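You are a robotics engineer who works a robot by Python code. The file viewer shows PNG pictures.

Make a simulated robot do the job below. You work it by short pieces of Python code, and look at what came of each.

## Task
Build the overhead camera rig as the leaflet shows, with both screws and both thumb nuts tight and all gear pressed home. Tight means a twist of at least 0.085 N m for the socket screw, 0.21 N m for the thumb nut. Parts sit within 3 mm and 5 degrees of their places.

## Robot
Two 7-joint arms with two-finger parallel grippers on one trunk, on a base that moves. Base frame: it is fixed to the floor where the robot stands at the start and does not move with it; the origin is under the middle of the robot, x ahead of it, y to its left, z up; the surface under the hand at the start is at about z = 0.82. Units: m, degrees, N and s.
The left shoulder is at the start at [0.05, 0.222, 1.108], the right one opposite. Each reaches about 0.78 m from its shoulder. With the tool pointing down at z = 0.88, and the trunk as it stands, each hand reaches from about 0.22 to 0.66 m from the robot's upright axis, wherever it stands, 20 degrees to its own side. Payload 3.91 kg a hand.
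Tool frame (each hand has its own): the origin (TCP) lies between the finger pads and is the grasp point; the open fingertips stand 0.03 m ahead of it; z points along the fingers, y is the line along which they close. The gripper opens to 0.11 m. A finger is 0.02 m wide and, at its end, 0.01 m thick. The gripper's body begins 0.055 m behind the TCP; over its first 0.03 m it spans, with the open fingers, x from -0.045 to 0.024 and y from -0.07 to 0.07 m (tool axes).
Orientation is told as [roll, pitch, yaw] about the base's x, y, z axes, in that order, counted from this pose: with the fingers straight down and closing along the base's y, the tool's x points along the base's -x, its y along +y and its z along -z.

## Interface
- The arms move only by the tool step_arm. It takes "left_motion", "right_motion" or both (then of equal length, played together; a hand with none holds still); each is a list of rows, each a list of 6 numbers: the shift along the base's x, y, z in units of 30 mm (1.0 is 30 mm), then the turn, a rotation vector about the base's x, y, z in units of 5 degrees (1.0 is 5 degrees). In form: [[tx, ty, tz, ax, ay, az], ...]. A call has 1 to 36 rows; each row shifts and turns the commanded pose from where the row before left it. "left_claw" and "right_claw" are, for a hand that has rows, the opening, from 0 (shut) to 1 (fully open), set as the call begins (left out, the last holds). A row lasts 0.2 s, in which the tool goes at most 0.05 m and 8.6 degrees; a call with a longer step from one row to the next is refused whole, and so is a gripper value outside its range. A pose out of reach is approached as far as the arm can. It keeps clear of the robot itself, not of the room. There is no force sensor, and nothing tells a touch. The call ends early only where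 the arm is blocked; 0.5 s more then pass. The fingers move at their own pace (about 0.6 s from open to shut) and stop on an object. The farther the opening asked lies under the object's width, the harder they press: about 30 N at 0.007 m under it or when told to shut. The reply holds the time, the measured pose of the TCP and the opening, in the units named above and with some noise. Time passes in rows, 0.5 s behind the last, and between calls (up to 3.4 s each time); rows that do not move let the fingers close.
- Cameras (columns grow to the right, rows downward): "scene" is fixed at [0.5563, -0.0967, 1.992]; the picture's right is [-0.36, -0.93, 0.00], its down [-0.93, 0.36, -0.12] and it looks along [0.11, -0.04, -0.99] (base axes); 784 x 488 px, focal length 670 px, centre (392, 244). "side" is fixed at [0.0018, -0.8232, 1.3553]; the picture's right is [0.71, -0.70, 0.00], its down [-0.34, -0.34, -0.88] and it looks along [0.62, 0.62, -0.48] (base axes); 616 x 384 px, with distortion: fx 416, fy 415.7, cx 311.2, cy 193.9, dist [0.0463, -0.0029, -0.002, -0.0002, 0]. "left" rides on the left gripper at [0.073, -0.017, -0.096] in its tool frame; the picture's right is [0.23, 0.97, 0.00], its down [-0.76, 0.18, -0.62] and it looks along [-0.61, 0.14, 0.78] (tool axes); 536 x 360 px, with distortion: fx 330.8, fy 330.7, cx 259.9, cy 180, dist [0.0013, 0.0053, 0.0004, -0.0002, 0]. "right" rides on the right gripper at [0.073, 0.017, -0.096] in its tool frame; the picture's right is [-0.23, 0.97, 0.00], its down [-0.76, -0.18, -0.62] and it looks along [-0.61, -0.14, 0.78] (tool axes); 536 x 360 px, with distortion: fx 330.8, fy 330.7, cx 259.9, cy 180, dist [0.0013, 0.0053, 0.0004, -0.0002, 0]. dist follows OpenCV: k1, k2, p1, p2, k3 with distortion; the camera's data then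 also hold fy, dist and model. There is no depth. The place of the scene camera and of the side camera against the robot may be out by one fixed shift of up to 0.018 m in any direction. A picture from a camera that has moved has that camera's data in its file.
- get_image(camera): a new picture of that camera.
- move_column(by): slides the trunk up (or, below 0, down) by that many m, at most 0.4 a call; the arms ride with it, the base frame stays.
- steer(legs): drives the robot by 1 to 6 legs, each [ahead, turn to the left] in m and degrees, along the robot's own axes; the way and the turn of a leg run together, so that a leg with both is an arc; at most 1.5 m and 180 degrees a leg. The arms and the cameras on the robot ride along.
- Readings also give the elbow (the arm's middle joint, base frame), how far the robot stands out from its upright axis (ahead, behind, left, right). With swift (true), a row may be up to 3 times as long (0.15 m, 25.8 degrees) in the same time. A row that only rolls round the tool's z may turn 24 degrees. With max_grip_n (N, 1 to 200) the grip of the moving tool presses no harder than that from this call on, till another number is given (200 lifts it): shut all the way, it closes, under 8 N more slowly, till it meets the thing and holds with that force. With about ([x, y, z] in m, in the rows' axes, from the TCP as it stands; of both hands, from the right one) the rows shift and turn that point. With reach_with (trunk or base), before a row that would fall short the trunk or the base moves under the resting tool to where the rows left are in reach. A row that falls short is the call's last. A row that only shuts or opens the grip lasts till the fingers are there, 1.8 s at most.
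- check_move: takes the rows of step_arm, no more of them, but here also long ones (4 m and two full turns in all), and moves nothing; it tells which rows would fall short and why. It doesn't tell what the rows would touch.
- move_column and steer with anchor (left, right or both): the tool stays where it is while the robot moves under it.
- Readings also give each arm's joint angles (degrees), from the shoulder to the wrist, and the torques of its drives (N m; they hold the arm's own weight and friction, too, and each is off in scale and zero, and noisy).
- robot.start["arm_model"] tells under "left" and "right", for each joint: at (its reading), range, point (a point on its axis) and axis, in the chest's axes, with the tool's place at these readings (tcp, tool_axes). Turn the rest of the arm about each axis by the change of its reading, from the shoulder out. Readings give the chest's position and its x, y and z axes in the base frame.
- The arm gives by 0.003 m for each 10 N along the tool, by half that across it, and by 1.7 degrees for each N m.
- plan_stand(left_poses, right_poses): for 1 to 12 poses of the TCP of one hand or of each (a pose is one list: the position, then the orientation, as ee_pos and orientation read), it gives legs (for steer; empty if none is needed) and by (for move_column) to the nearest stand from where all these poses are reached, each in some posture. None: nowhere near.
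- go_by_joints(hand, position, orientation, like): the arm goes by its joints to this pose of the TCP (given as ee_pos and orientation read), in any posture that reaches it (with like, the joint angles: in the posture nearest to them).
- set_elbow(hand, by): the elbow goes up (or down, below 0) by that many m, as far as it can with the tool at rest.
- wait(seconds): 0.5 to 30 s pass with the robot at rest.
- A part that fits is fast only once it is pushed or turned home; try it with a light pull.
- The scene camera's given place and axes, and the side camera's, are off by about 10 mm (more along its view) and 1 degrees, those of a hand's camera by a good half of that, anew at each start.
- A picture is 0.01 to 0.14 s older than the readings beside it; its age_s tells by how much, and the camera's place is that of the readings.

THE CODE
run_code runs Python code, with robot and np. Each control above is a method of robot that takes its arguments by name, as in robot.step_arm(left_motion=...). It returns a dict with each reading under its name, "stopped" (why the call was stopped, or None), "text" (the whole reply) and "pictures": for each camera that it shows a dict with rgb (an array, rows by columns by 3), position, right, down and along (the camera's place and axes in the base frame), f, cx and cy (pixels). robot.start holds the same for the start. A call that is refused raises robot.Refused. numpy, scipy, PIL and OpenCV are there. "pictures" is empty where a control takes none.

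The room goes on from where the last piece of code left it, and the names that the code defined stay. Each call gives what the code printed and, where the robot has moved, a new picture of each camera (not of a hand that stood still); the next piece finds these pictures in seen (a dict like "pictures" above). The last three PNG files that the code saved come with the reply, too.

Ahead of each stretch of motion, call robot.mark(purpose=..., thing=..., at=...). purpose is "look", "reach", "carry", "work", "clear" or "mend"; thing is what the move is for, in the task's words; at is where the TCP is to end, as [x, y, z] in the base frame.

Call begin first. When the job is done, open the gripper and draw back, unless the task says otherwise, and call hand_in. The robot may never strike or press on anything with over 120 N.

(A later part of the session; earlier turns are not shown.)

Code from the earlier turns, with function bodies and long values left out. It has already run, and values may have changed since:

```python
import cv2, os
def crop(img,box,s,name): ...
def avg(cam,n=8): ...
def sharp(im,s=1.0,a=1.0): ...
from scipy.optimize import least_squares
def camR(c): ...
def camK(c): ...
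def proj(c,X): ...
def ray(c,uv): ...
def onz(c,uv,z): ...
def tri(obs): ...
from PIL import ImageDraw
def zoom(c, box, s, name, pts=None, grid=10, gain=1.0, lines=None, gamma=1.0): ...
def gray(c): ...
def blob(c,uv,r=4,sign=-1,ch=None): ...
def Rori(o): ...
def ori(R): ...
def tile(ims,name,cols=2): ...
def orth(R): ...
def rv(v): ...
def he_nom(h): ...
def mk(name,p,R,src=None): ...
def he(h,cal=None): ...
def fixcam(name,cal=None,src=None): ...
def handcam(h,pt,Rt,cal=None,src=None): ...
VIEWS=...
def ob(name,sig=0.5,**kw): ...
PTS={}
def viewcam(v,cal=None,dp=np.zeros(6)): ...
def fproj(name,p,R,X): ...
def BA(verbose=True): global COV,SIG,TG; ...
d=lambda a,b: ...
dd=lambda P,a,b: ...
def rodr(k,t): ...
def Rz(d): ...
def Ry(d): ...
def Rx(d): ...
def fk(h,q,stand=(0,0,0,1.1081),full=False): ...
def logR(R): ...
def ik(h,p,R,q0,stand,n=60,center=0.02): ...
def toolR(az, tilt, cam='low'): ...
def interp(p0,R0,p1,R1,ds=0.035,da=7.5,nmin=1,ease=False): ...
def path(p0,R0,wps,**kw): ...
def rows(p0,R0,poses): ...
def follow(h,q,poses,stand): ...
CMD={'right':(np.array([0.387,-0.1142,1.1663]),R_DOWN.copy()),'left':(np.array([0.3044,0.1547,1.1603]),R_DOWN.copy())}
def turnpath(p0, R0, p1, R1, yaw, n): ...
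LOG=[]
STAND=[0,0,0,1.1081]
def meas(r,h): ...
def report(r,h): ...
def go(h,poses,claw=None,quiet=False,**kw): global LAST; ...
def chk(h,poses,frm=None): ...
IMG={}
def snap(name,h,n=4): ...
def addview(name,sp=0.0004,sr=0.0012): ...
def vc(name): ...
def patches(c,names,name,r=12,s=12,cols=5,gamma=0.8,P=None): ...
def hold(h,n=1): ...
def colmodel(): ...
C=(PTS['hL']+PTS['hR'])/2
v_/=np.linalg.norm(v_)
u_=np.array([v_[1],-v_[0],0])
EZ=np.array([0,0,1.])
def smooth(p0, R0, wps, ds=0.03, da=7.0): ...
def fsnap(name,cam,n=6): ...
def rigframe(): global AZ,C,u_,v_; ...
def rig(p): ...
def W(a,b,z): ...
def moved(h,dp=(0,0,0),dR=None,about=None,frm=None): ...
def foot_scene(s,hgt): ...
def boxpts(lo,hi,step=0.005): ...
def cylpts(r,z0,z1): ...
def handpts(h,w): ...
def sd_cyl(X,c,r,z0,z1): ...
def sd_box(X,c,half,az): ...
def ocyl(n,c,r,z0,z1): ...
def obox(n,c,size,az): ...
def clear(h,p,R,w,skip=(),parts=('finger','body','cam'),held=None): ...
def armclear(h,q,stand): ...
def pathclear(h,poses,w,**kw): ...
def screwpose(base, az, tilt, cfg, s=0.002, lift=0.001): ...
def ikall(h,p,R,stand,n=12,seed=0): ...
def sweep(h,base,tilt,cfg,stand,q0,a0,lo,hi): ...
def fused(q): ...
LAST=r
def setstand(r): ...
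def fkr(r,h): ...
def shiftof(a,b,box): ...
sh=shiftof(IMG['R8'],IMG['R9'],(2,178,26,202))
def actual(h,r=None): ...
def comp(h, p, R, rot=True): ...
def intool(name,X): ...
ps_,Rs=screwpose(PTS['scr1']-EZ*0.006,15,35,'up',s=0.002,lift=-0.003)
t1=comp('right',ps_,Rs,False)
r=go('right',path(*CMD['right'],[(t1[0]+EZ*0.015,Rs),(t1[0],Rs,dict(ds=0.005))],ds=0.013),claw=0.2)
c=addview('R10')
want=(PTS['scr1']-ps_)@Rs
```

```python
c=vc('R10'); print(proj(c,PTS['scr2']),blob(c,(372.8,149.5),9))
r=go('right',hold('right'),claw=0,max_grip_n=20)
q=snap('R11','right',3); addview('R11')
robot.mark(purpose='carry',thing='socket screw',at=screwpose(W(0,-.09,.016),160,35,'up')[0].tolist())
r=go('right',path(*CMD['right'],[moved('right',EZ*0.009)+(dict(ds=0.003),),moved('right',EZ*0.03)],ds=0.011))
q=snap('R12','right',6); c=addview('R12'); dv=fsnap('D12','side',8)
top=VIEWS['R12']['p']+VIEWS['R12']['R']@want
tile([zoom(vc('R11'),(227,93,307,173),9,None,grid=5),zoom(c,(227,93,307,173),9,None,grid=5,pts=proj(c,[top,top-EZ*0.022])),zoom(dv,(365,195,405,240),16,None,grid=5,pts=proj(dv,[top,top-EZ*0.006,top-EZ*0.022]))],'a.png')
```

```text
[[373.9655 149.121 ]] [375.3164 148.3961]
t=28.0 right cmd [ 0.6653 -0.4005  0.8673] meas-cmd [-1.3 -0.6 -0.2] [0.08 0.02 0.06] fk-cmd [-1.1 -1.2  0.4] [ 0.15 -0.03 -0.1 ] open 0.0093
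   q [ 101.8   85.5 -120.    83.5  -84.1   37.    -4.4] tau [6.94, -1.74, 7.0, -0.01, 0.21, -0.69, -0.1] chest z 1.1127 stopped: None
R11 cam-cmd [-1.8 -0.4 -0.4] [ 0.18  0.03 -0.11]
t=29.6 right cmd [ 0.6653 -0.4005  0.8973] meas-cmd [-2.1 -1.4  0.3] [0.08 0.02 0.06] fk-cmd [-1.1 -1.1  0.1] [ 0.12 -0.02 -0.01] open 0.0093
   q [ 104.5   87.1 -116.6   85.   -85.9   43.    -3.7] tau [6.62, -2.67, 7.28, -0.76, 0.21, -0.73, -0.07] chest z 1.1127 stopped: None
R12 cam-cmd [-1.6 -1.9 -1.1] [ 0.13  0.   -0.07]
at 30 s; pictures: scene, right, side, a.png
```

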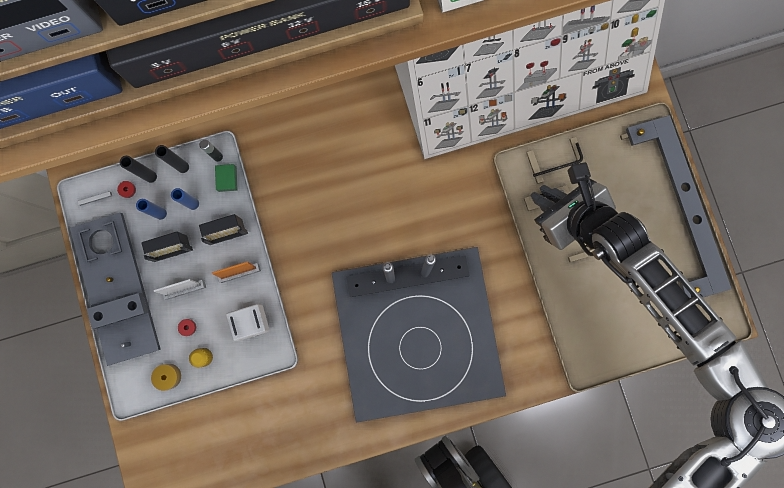

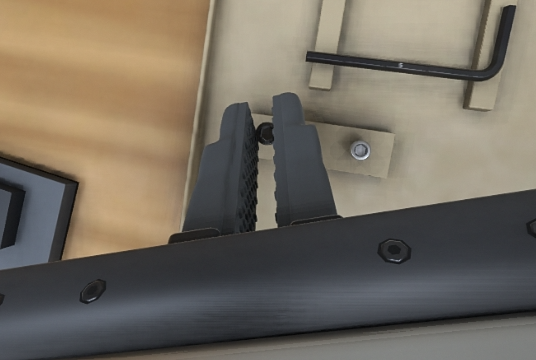

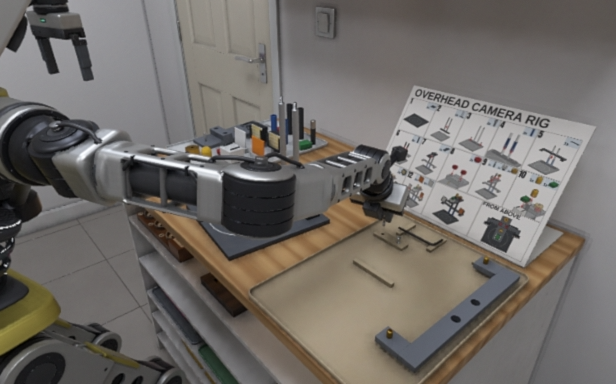

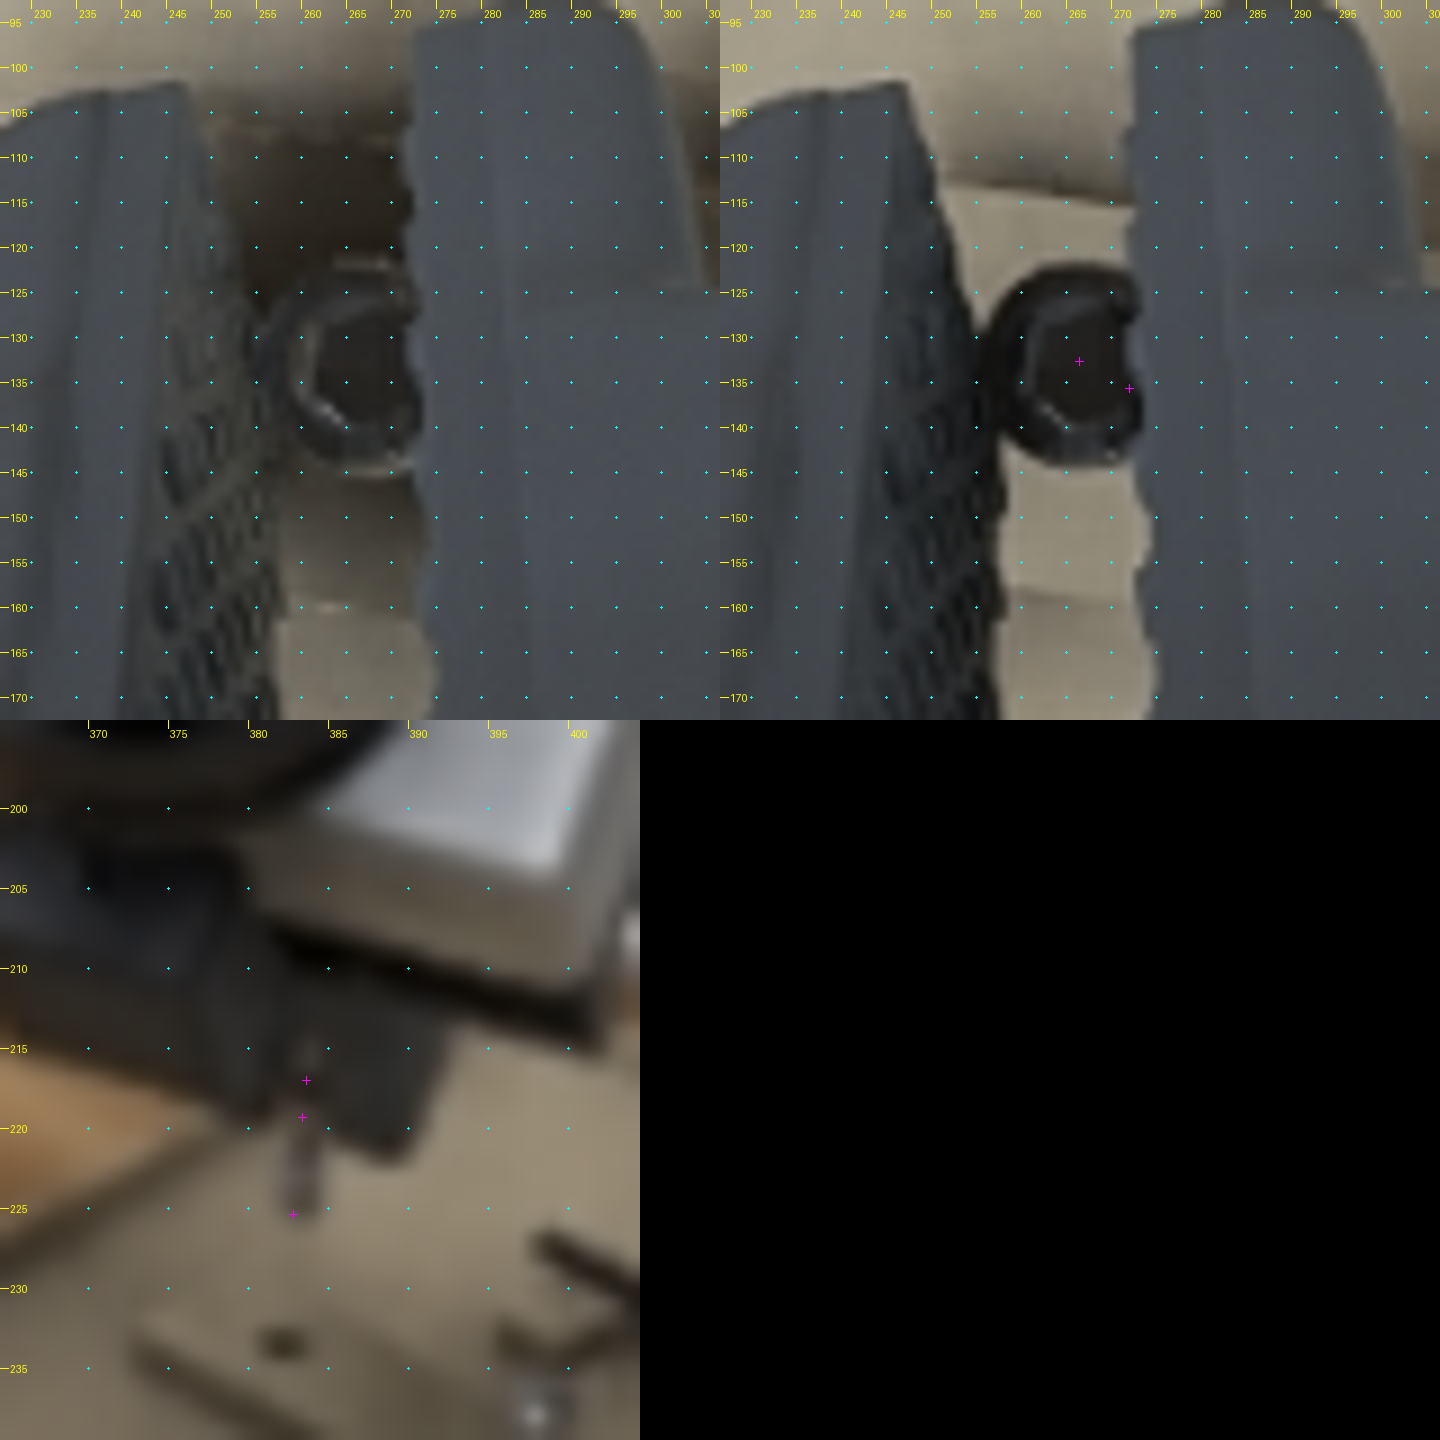

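```python
HR=PTS['fR'].copy(); HR[2]=C[2]+0.010; print(rig(HR))
HR=W(-0.0001,-0.0901,0.010)
def tcp_for(X,R,off): return np.array(X)-R@np.array(off)
top_t=want.copy()   # screw top in the tool frame
A0=160
Rh=toolR(A0,35,'up'); ph=tcp_for(HR+EZ*(0.022+0.005),Rh,top_t)
p,R=CMD['right']; x0=p+R@top_t; x1=HR+EZ*0.027
n=19; ps=[]
for s in np.arange(1,n+1)/n:
    e=min(1,s/0.9); e=e*e*(3-2*e)*0.5+0.5*e
    X=x0+(x1-x0)*e; X[2]=x0[2]+(x1[2]-x0[2])*s+0.03*np.sin(np.pi*s); Rr=toolR(15+(A0-15)*s,35,'up'); ps.append((tcp_for(X,Rr,top_t),Rr))
print(pathclear('right',ps,0.01),chk('right',ps))
Q,E=follow('right',np.array(LAST['right_joint angles']),ps,STAND); print(np.round(Q[::3]),E.max(),min(armclear('right',q,STAND) for q in Q))
```

```text
[ -0.26 -90.29  10.  ]
((0.0109, 'cam', 'rodR'), 18) True
[[  95.   87. -106.   83.  -79.   45.  -17.]
 [  84.   84.  -92.   76.  -63.   57.  -48.]
 [  80.   78.  -85.   69.  -58.   71.  -70.]
 [  80.   70.  -82.   62.  -57.   85.  -88.]
 [  83.   61.  -86.   55.  -58.   95. -105.]
 [  86.   51.  -95.   47.  -58.  103. -124.]
 [  87.   40. -102.   36.  -62.  110. -148.]] 0.00017346322469229052 (0.0562, 'fore', 'rodR')
at 30 s; pictures: scene, side
```

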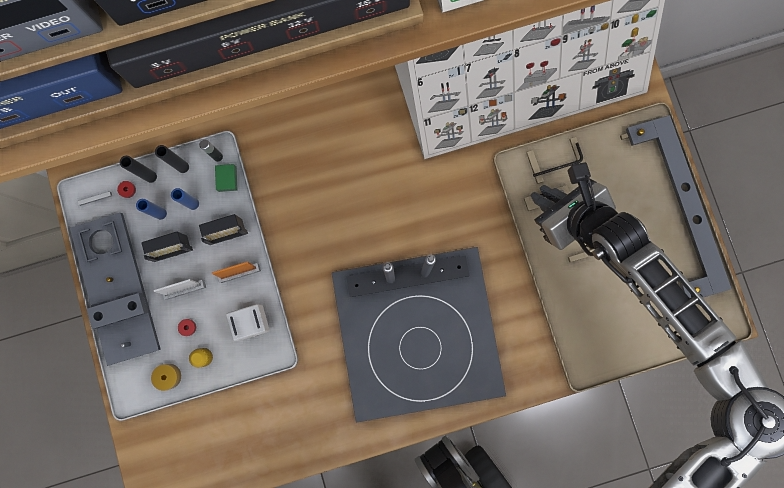

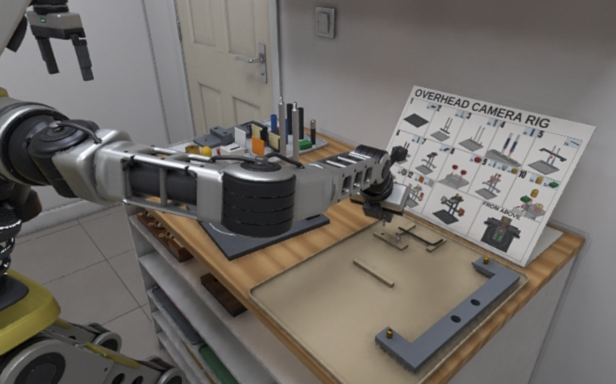

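```python
A0=152; n=18; ps=[]
for s in np.arange(1,n+1)/n:
    e=min(1,s/0.9); e=e*e*(3-2*e)*0.5+0.5*e
    X=x0+(x1-x0)*e; X[2]=x0[2]+(x1[2]-x0[2])*s+0.03*np.sin(np.pi*s); Rr=toolR(15+(A0-15)*s,35,'up'); ps.append((tcp_for(X,Rr,top_t),Rr))
print(pathclear('right',ps,0.01))
r=go('right',ps)
q=snap('R13','right',6); c=addview('R13'); s=fsnap('S13','scene',4); dv=fsnap('D13','side',6)
def footlines(): 
    return [[W(a,b,.01) for a,b in((-.018,-.105),(.018,-.105),(.018,.105),(-.018,.105),(-.018,-.105))],[W(a,b,0) for a,b in((-.23,-.13),(.03,-.13),(.03,.13),(-.23,.13),(-.23,-.13))]]
def dens(L,n=12): L=np.array(L); return np.vstack([L[i]+(L[i+1]-L[i])*np.linspace(0,1,n)[:,None] for i in range(len(L)-1)])
zoom(c,(0,0,536,260),3,'a.png',grid=20,gamma=0.7,pts=proj(c,[HR,W(0,-.06,.01),W(-.018,-.105,.01),W(.018,-.105,.01),PTS['FR']]))
zoom(s,(380,200,540,320),8,'b.png')
```

```text
((0.0128, 'cam', 'rodR'), 17)
t=33.7 right cmd [ 0.6271 -0.2325  0.8896] meas-cmd [-1.7 -2.   0.4] [ 0.14  0.26 -0.  ] fk-cmd [-1.6 -1.6  1. ] [0.07 0.11 0.01] open 0.0093
   q [  88.6   43.  -108.4   40.   -53.9  104.7 -141.3] tau [13.32, 0.81, 4.73, -0.88, 0.45, 0.27, 0.03] chest z 1.1184 stopped: None
R13 cam-cmd [-2.2 -1.7 -0.6] [ 0.17  0.25 -0.01]
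at 34 s; pictures: scene, right, side, a.png, b.png
```

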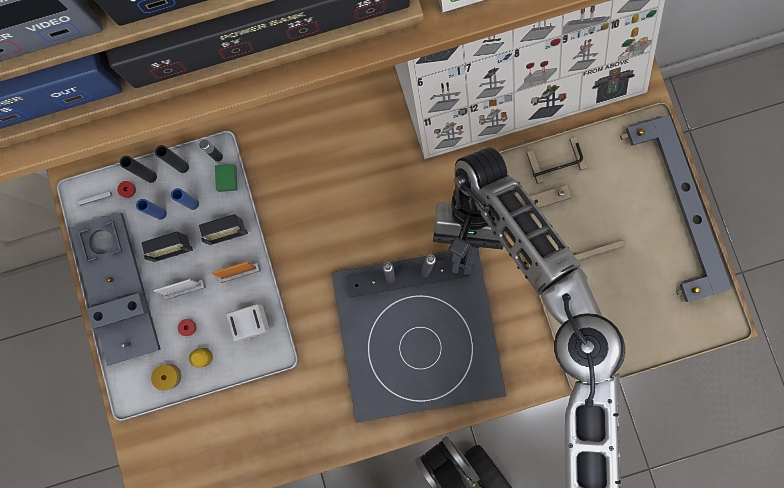

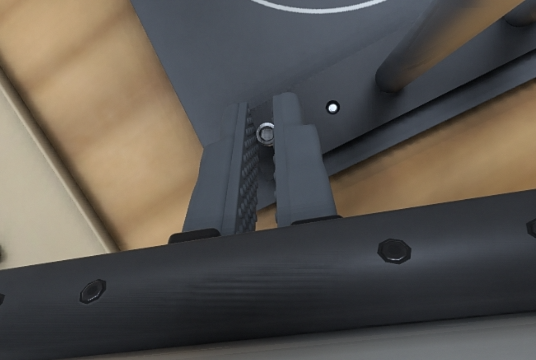

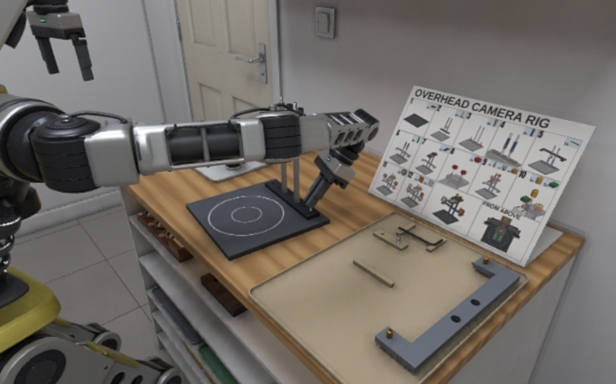

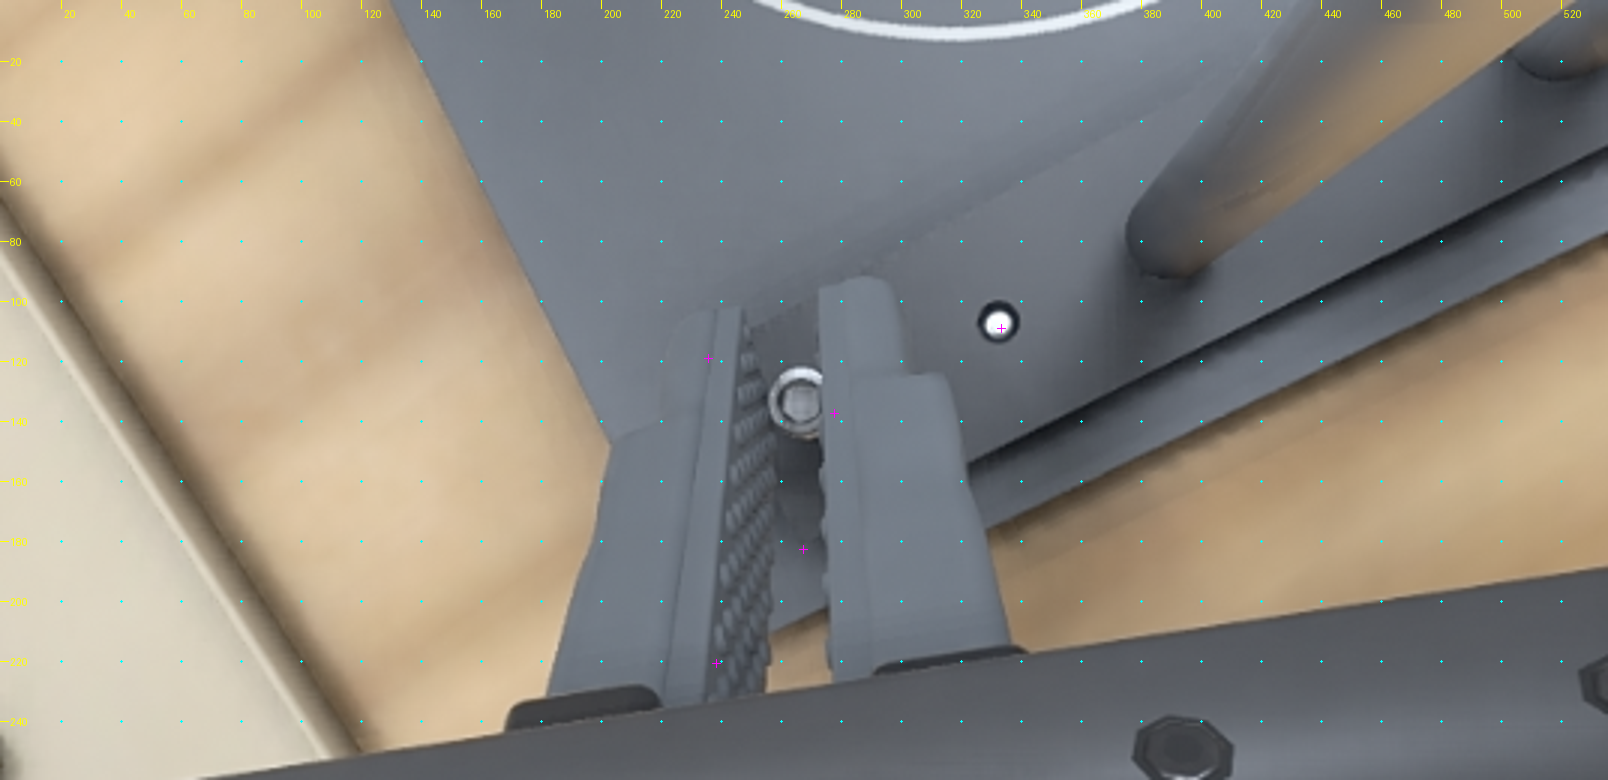

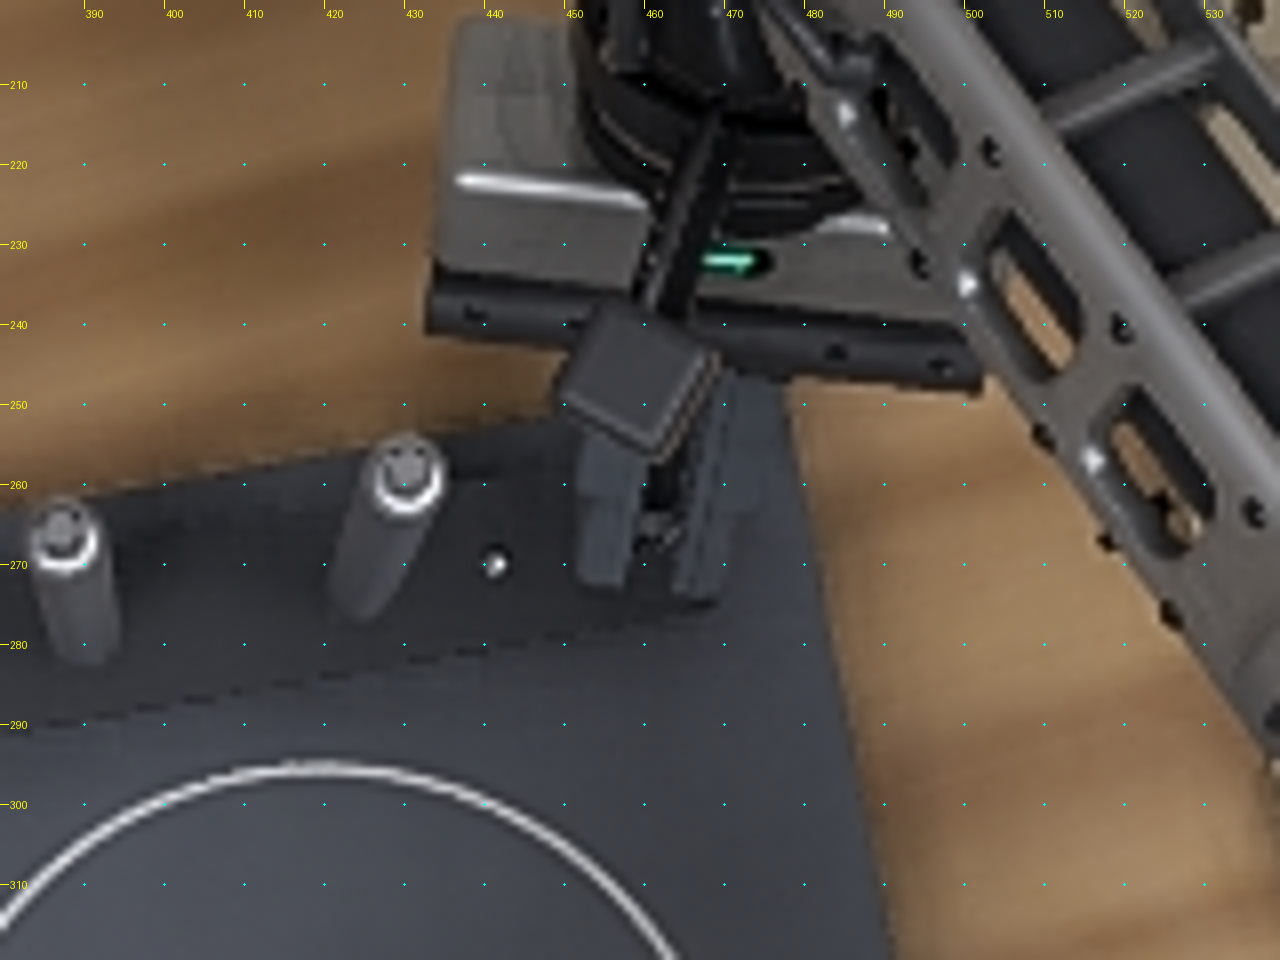

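```python
from scipy.ndimage import map_coordinates
def circ3(c0,r,n=72,a0=0,a1=360,R=None):
    t=np.radians(np.linspace(a0,a1,n,endpoint=(a1-a0)<360)); P=np.c_[np.cos(t),np.sin(t),0*t]*r
    return np.array(c0)+(P if R is None else P@R.T)
def edge_search(c,uv,nrm,k=3,pol=0,ch=None,smooth=0.7):
    img=c['fl'] if ch is None else ch[:,:,None]
    tt=np.arange(-k-1,k+1.01,0.25); S=uv[:,None,:]+tt[None,:,None]*nrm[:,None,:]
    pr=np.stack([map_coordinates(img[:,:,i],[S[...,1],S[...,0]],order=1,mode='nearest') for i in range(img.shape[2])],-1)
    from scipy.ndimage import gaussian_filter1d
    g=gaussian_filter1d(pr,smooth*4,axis=1,order=1)*4
    m=np.linalg.norm(g,axis=2)/np.sqrt(img.shape[2]) if pol==0 else pol*g.mean(2)
    m[:,:4]=-1;m[:,-4:]=-1; i=m.argmax(1); ii=np.arange(len(i)); a,b,c_=m[ii,i-1],m[ii,i],m[ii,i+1]
    off=tt[i]+0.25*np.clip(0.5*(a-c_)/np.minimum(a-2*b+c_,-1e-9),-1,1); ok=(i>4)&(i<len(tt)-5)&(uv[:,0]>1)&(uv[:,1]>1)&(uv[:,0]<img.shape[1]-2)&(uv[:,1]<img.shape[0]-2)
    return off,b*ok
def fitmodel(model,x0,sig,ks=(4,2.5,1.5),ming=2.0,verbose=True,ch=None):
    # model(x) -> list of (cam, Nx3 polyline, polarity); sig: prior sigmas
    x0=np.array(x0,float); x=x0.copy(); sig=np.array(sig,float)
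    for k in ks:
        T=[]
        for cam,P,pol in model(x):
            uv=proj(cam,P); t=np.gradient(uv,axis=0); t/=np.linalg.norm(t,axis=1,keepdims=True); nr=np.c_[t[:,1],-t[:,0]]
            off,g=edge_search(cam,uv,nr,k,pol,ch=None if ch is None else ch(cam)); w=np.clip(g/(3*ming),0,1)*(g>ming); T.append((uv+off[:,None]*nr,nr,w))
        def res(x):
            r=[(((proj(cam,P)-q)*nr).sum(1)*w)/0.5 for (cam,P,pol),(q,nr,w) in zip(model(x),T)]
            return np.concatenate(r+[(x-x0)/sig])
        s=least_squares(res,x,x_scale=sig,loss='cauchy',f_scale=1.0); x=s.x
    r=res(x)[:-len(x)]*0.5; wall=np.concatenate([t[2] for t in T])
    sd=np.sqrt(np.diag(np.linalg.pinv(s.jac.T@s.jac)))
    if verbose: print('fit n',int((wall>0).sum()),'/',len(wall),'inl',int(((np.abs(r)<0.7)&(wall>0)).sum()),'med %.2f'%np.median(np.abs(r[wall>0])),'sd',np.round(sd*1000,2))
    return x
def show(model,x,cam,box,s,name=None,**kw):
    pts=np.vstack([proj(c_,P)[::2] for c_,P,_ in model(x) if c_ is cam]); im=zoom(cam,box,s,None,**kw); d=ImageDraw.Draw(im)
    for u,v in pts:
        X,Y=(u+.5-int(box[0]))*s,(v+.5-int(box[1]))*s; d.rectangle([X-1,Y-1,X,Y],fill=(0,255,0))
    if name: im.save(name)
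    return im
def fitcircle(c,X0,r,pol=0,a0=0,a1=360,sr=0.0005,ks=(4,2.5,1.5),ming=2.0,verbose=False):
    X0=np.array(X0,float); m=lambda x:[(c,circ3([x[0],x[1],X0[2]],x[2],60,a0,a1),pol)]
    x=fitmodel(m,[X0[0],X0[1],r],[.005,.005,sr],ks,ming,verbose); return np.array([x[0],x[1],X0[2]]),x[2],m,x
c=vc('R13')
Xd,rd,m,x=fitcircle(c,onz(c,(332.3,106.6),C[2]+.01),0.0033,ks=(1.5,1),verbose=True); print(rig(Xd),rd)
top=VIEWS['R13']['p']+VIEWS['R13']['R']@top_t
Xt,rt,m2,x2=fitcircle(c,onz(c,(266.6,133.2),top[2]),0.0048,ks=(1.5,1),verbose=True); print(rig(Xt),rt,rig(top))
tile([show(m,x,c,(315,90,350,125),20),show(m2,x2,c,(250,116,285,151),20)],'a.png')
print('tip - hole',rig(Xt)-rig(Xd)+[0,30,0])
```

```text
fit n 60 / 60 inl 60 med 0.08 sd [0.05 0.05 0.03]
[ -1.05 -60.04  10.  ] 0.0034069301114287884
fit n 46 / 60 inl 45 med 0.15 sd [0.07 0.06 0.05]
[ -1.41 -92.16  37.31] 0.004452809942254019 [ -1.49 -92.03  37.31]
tip - hole [-0.36 -2.12 27.31]
at 34 s; pictures: a.png
```

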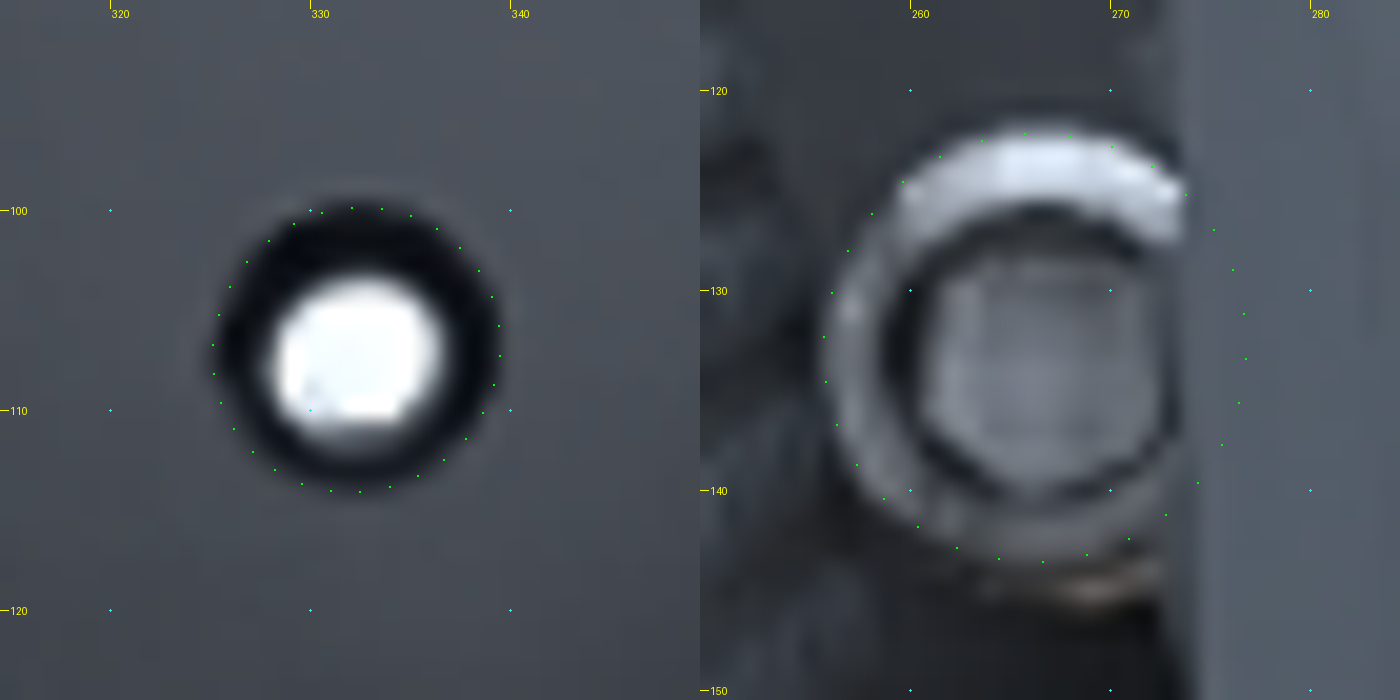

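```python
def screw_off(name,side=-1):
    c=vc(name); V=VIEWS[name]
    Xd,rd,m,x=fitcircle(c,W(0,.06*side,.01),0.0034,pol=0,ks=(4,2,1),sr=0.0001)
    top=V['p']+V['R']@top_t
    o=rig(top)-rig(Xd)-[0,30*side,0]; print('dowel',rig(Xd),round(rd,5),'screw top',rig(top),'offset',o); return o,(m,x,c)
top_t=intool('R13',Xt)
r=go('right',path(*CMD['right'],[moved('right',u_*0.0004+v_*0.0021-EZ*0.003)],nmin=2))
q=snap('R14','right',4); c=addview('R14'); o,mm=screw_off('R14')
show(*mm,(240,85,360,165),9,'a.png')
```

```text
t=34.4 right cmd [ 0.6279 -0.2305  0.8866] meas-cmd [-0.6 -1.9 -1.7] [ 0.17  0.14 -0.26] fk-cmd [-1.7 -1.9 -0.1] [ 0.07  0.16 -0.2 ] open 0.0093
   q [  88.    42.5 -108.3   39.3  -53.8  104.4 -141.4] tau [13.33, 1.12, 4.65, -1.0, 0.49, 0.29, -0.02] chest z 1.1184 stopped: None
R14 cam-cmd [-0.6 -0.7 -0.8] [ 0.12  0.18 -0.08]
dowel [ -0.17 -60.18  10.  ] 0.00191 screw top [ -0.29 -89.63  33.2 ] offset [-0.12  0.55 23.2 ]
at 34 s; pictures: scene, right, side, a.png
```

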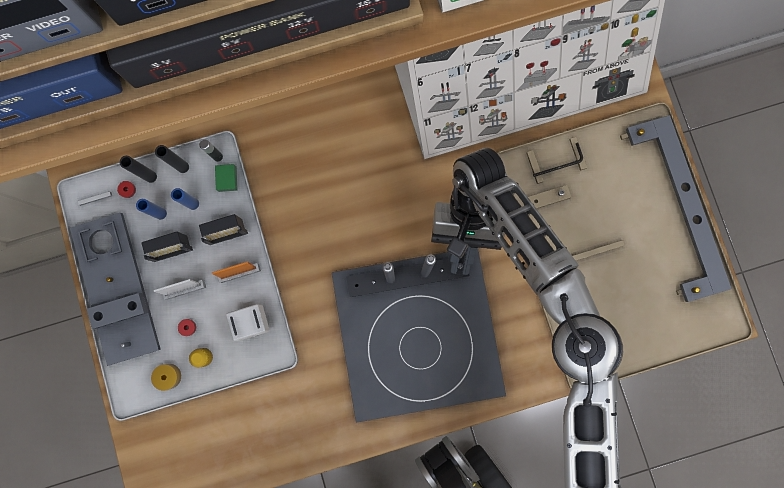

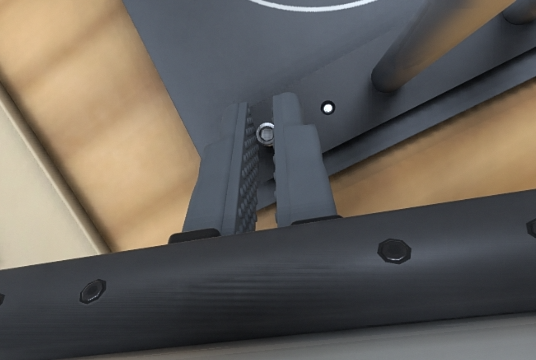

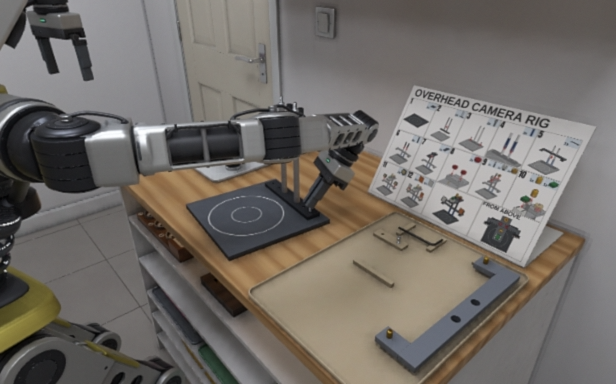

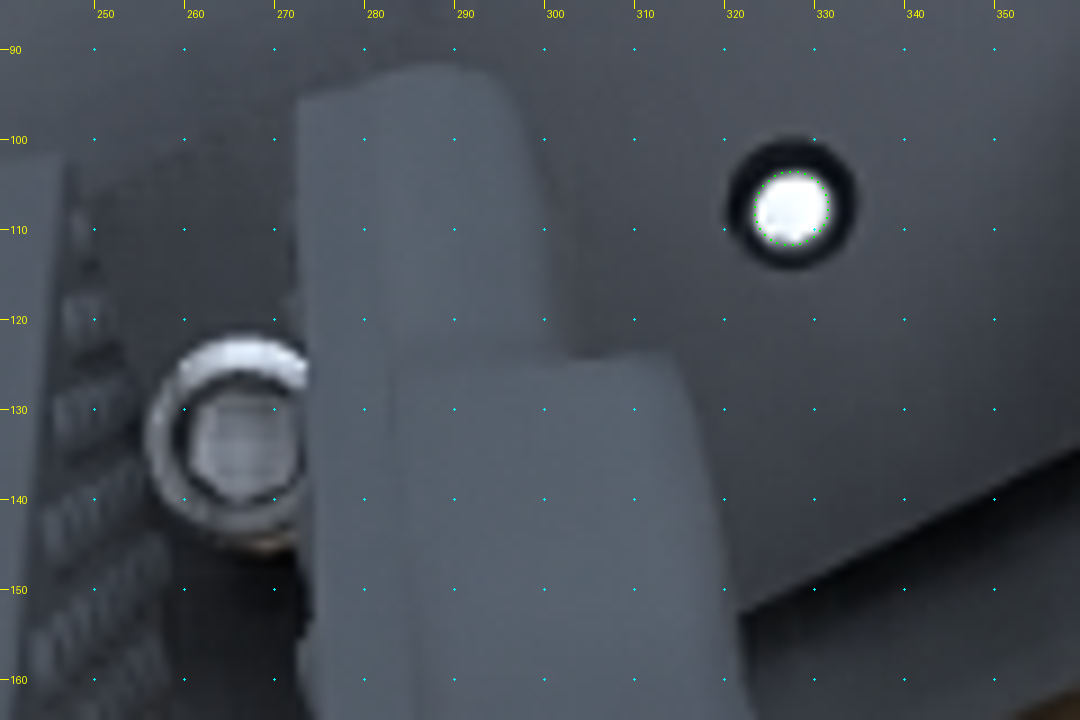

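```python
r=go('right',path(*CMD['right'],[moved('right',-v_*0.0004-EZ*0.001),moved('right',-v_*0.0004-EZ*0.006)],ds=0.002))
q=snap('R15','right',3); c=addview('R15')
def headshift(n,ref='R13'): return shiftof(IMG[ref],IMG[n],(257,121,273,144))
print(headshift('R15'),rig(VIEWS['R15']['p']+VIEWS['R15']['R']@top_t))
if np.abs(headshift('R15')).max()<1.0:
    r=go('right',path(*CMD['right'],[moved('right',-EZ*0.006)],ds=0.002))
    q=snap('R16','right',3); c=addview('R16'); print(headshift('R16'),rig(VIEWS['R16']['p']+VIEWS['R16']['R']@top_t))
zoom(c,(240,85,360,165),9,'a.png',pts=proj(c,W(0,-.06,.01)))
```

```text
t=35.6 right cmd [ 0.6278 -0.2309  0.8806] meas-cmd [-2.5 -1.9 -0. ] [ 0.17  0.14 -0.26] fk-cmd [-1.4 -0.9  0.5] [ 0.19  0.05 -0.14] open 0.0093
   q [  87.3   42.2 -108.2   38.8  -53.8  103.9 -141.9] tau [13.03, 0.68, 4.13, -1.19, 0.45, 0.34, -0.06] chest z 1.1184 stopped: None
R15 cam-cmd [-1.4 -0.2 -0.9] [ 0.18  0.17 -0.18]
[-0.0223  0.0071] [ -1.08 -89.71  27.92]
t=36.8 right cmd [ 0.6278 -0.2309  0.8746] meas-cmd [-0.5 -1.4 -0.7] [ 0.17  0.14 -0.26] fk-cmd [-0.9 -1.7  0.2] [ 0.16  0.14 -0.18] open 0.0094
   q [  86.4   41.6 -108.2   37.5  -53.8  103.7 -142.7] tau [12.91, 0.48, 4.48, -1.46, 0.41, 0.26, -0.03] chest z 1.1184 stopped: None
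R16 cam-cmd [-0.9 -0.4 -1.4] [ 0.11  0.21 -0.14]
[-0.2061 -1.604 ] [ -0.17 -89.68  21.47]
at 37 s; pictures: scene, right, side, a.png
```

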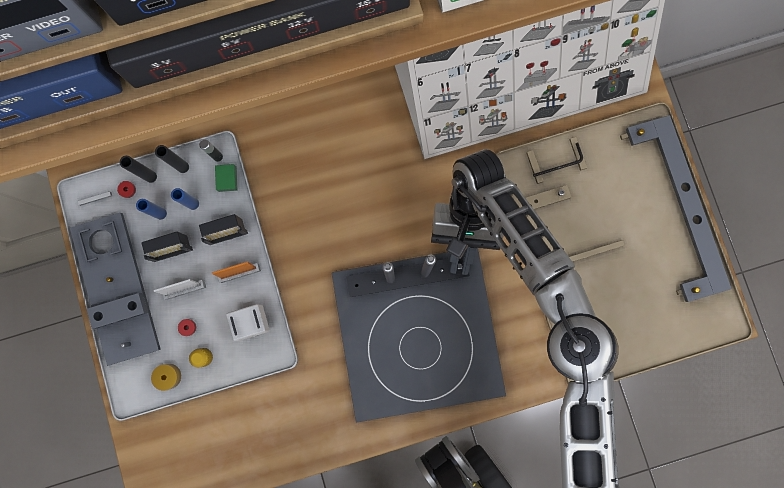

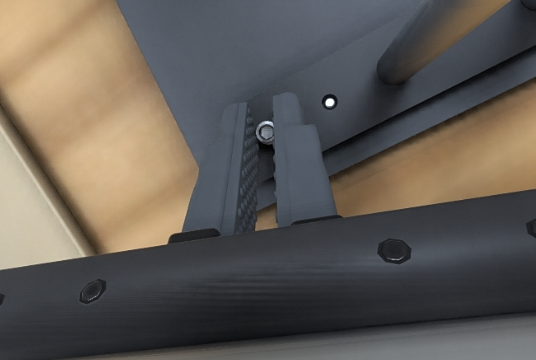

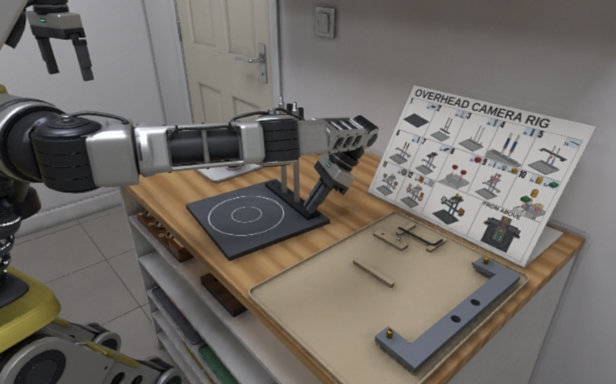

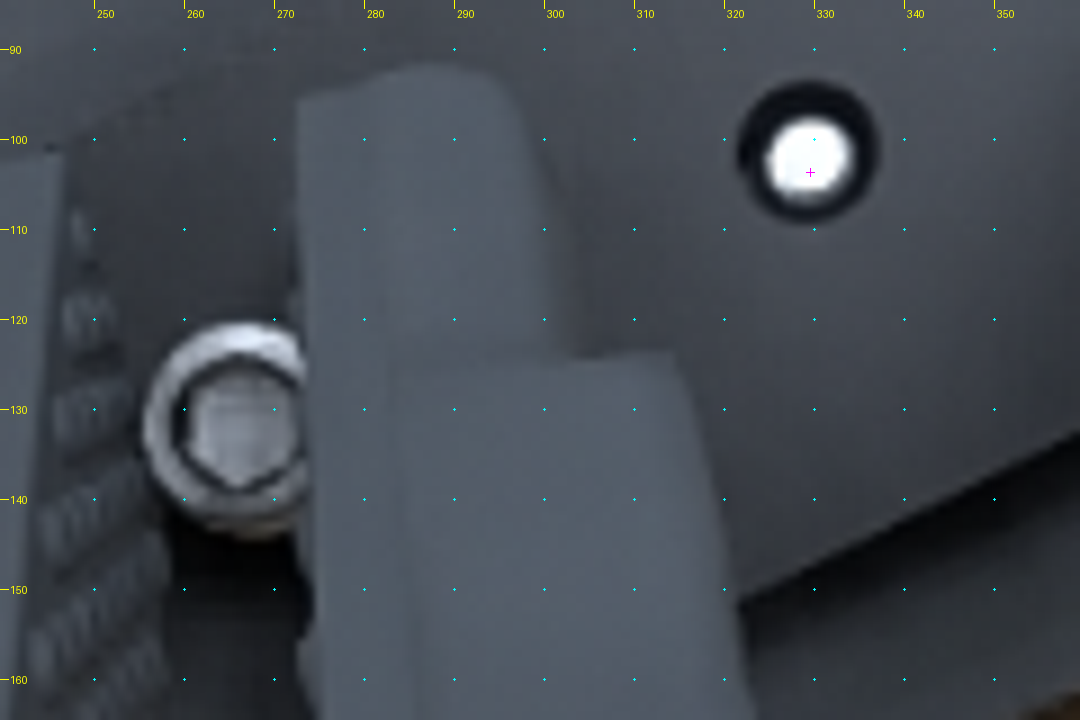

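```python
c=vc('R16'); V=VIEWS['R16']
top=V['p']+V['R']@top_t
top_t=intool('R16',onz(c,proj(c,top)[0]+headshift('R16'),top[2])); print(top_t)
p,R=CMD['right']; ax0=p+R@top_t; print('commanded axis',rig(ax0))
def arc(a0,a1,X0,X1,off,step=8.0,tilt=35,cfg='up'):
    n=int(np.ceil(abs(a1-a0)/step)); out=[]
    for s in np.arange(1,n+1)/n:
        Rr=toolR(a0+(a1-a0)*s,tilt,cfg); out.append((tcp_for(X0+(X1-X0)*s,Rr,off),Rr))
    return out
ax1=HR+np.array([0.0008,0.0006,0]); ax1[2]=ax0[2]-0.0006
ps=arc(152,70,ax0,ax1,top_t); ps2=arc(70,-12,ax1,ax1-EZ*0.0003,top_t)
print(pathclear('right',ps+ps2,0.01,skip=('foot',)),chk('right',ps+ps2))
robot.mark(purpose='work',thing='socket screw',at=ps2[-1][0].tolist())
r=go('right',ps,max_grip_n=12)
q=snap('R17','right',3); c=addview('R17'); print(headshift('R17'),rig(VIEWS['R17']['p']+VIEWS['R17']['R']@top_t))
zoom(c,(200,30,360,165),7,'a.png',pts=proj(c,[W(0,-.06,.01),HR+EZ*0.0115]))
```

```text
[-0.0027 -0.0001  0.0241]
commanded axis [ -0.25 -88.3   22.  ]
((0.0122, 'finger', 'plate'), 20) True
t=39.4 right cmd [ 0.6143 -0.2376  0.874 ] meas-cmd [-2.   0.1  0.4] [0.22 0.01 0.06] fk-cmd [-1.5 -0.4 -0.2] [ 0.19 -0.04  0.06] open 0.0093
   q [  90.2   77.9 -107.5   90.5  -59.3   49.6  -58. ] tau [8.21, 1.67, 6.75, -0.82, 0.01, -0.33, -0.04] chest z 1.1206 stopped: None
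R17 cam-cmd [-1.5 -0.5 -0.7] [ 0.13 -0.04  0.04]
[-0.447  -1.0008] [ -0.92 -89.83  21.31]
at 39 s; pictures: scene, right, side, a.png
```

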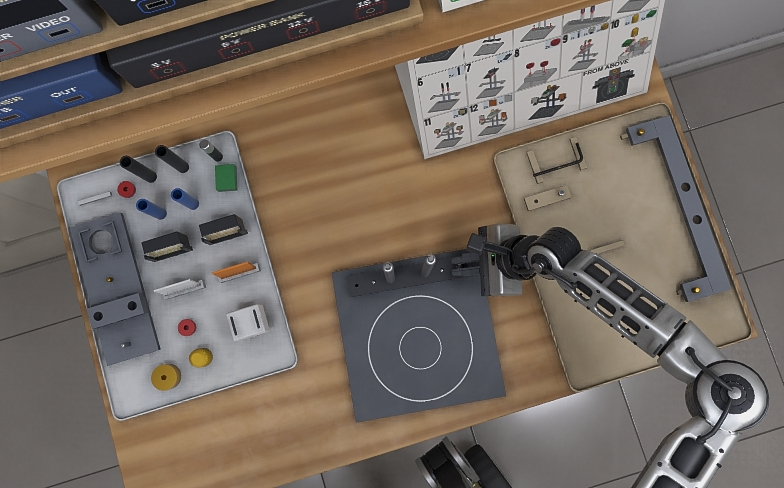

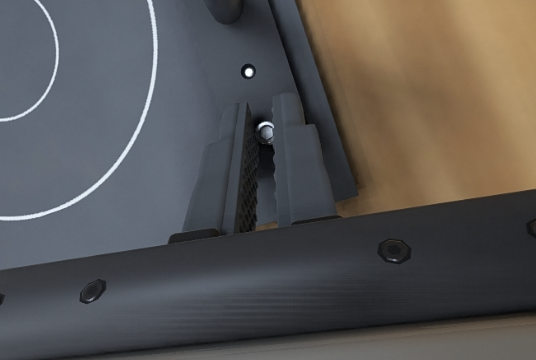

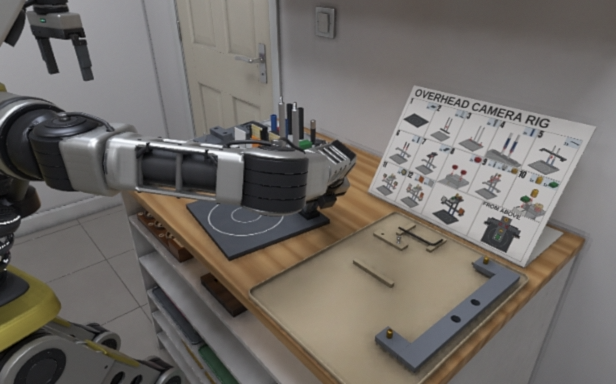

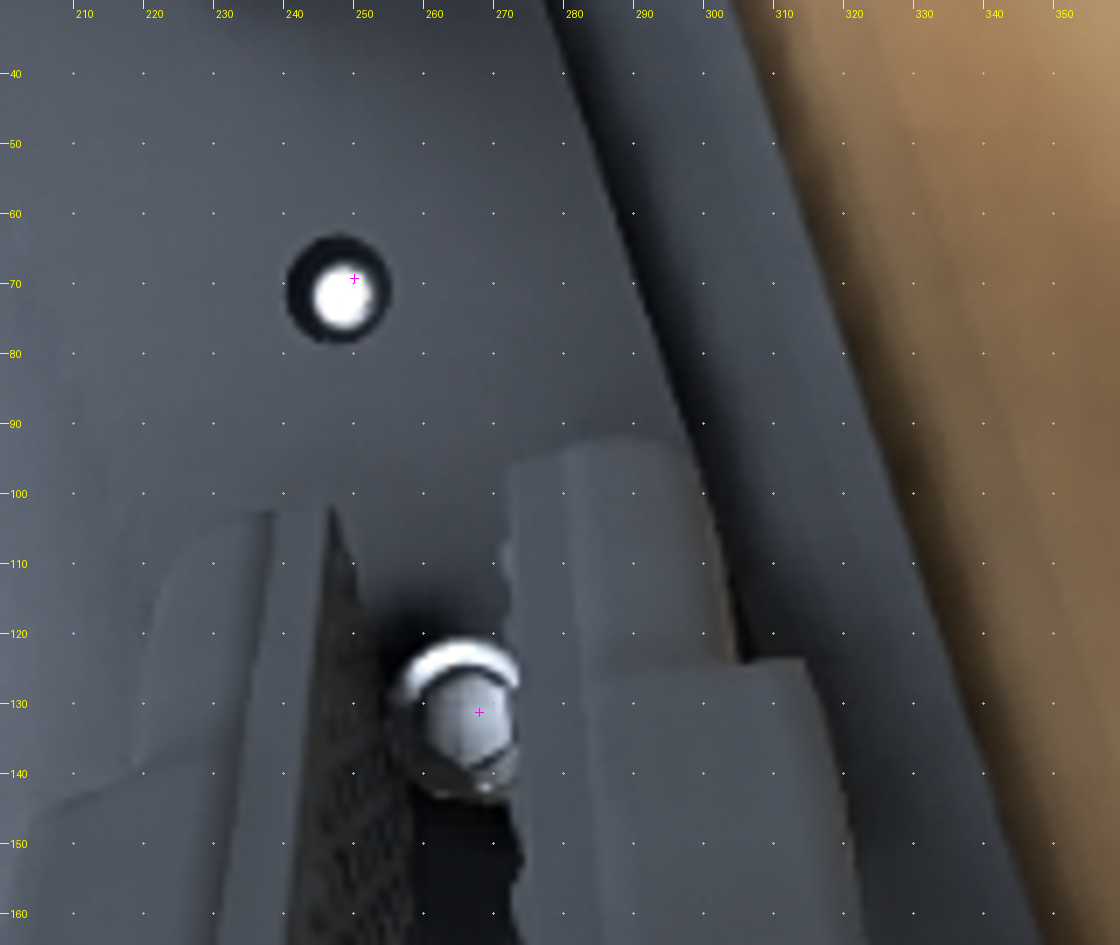

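```python
r=go('right',ps2)
q=snap('R18','right',3); c=addview('R18'); print(headshift('R18'),rig(VIEWS['R18']['p']+VIEWS['R18']['R']@top_t))
r=go('right',hold('right'),claw=0.17)
q=snap('R19','right',6); c=addview('R19'); dv=fsnap('D19','side',8); s=fsnap('S19','scene',4)
tile([zoom(vc('R18'),(170,95,300,175),6,None,pts=proj(vc('R18'),[W(0,-.06,.01),HR+EZ*0.0115])),zoom(c,(170,95,300,175),6,None,pts=proj(c,[W(0,-.06,.01),HR+EZ*0.0115])),zoom(dv,(285,190,335,230),12,None,gamma=0.6,grid=5),zoom(s,(420,240,490,290),10,None,gamma=0.7)],'a.png')
```

```text
t=42.0 right cmd [ 0.6068 -0.2244  0.8737] meas-cmd [-1.3 -0.1 -0.6] [ 0.32 -0.48  0.09] fk-cmd [-1.4 -0.7  0.6] [ 0.31 -0.48  0.06] open 0.0092
   q [  91.3   71.9 -111.   116.8 -136.2   65.5   87.1] tau [7.7, 1.95, 6.69, -0.2, -0.49, 0.83, 0.03] chest z 1.1247 stopped: None
R18 cam-cmd [-1.2 -0.8  0.6] [ 0.4  -0.53 -0.05]
[-1.7831 -1.8635] [ -0.36 -89.9   21.33]
t=42.6 right cmd [ 0.6068 -0.2244  0.8737] meas-cmd [-1.6 -0.4 -0.6] [-0.22 -0.26 -0.22] fk-cmd [-1.5 -1.3  0.4] [-0.13 -0.29 -0.07] open 0.0188
   q [  91.3   71.7 -111.   116.7 -136.1   66.    87. ] tau [7.97, 0.2, 6.96, 0.33, -0.37, -0.12, -0.09] chest z 1.1247 stopped: None
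R19 cam-cmd [-1.8 -0.9  0. ] [-0.19 -0.24 -0.05]
at 43 s; pictures: scene, right, side, a.png
```

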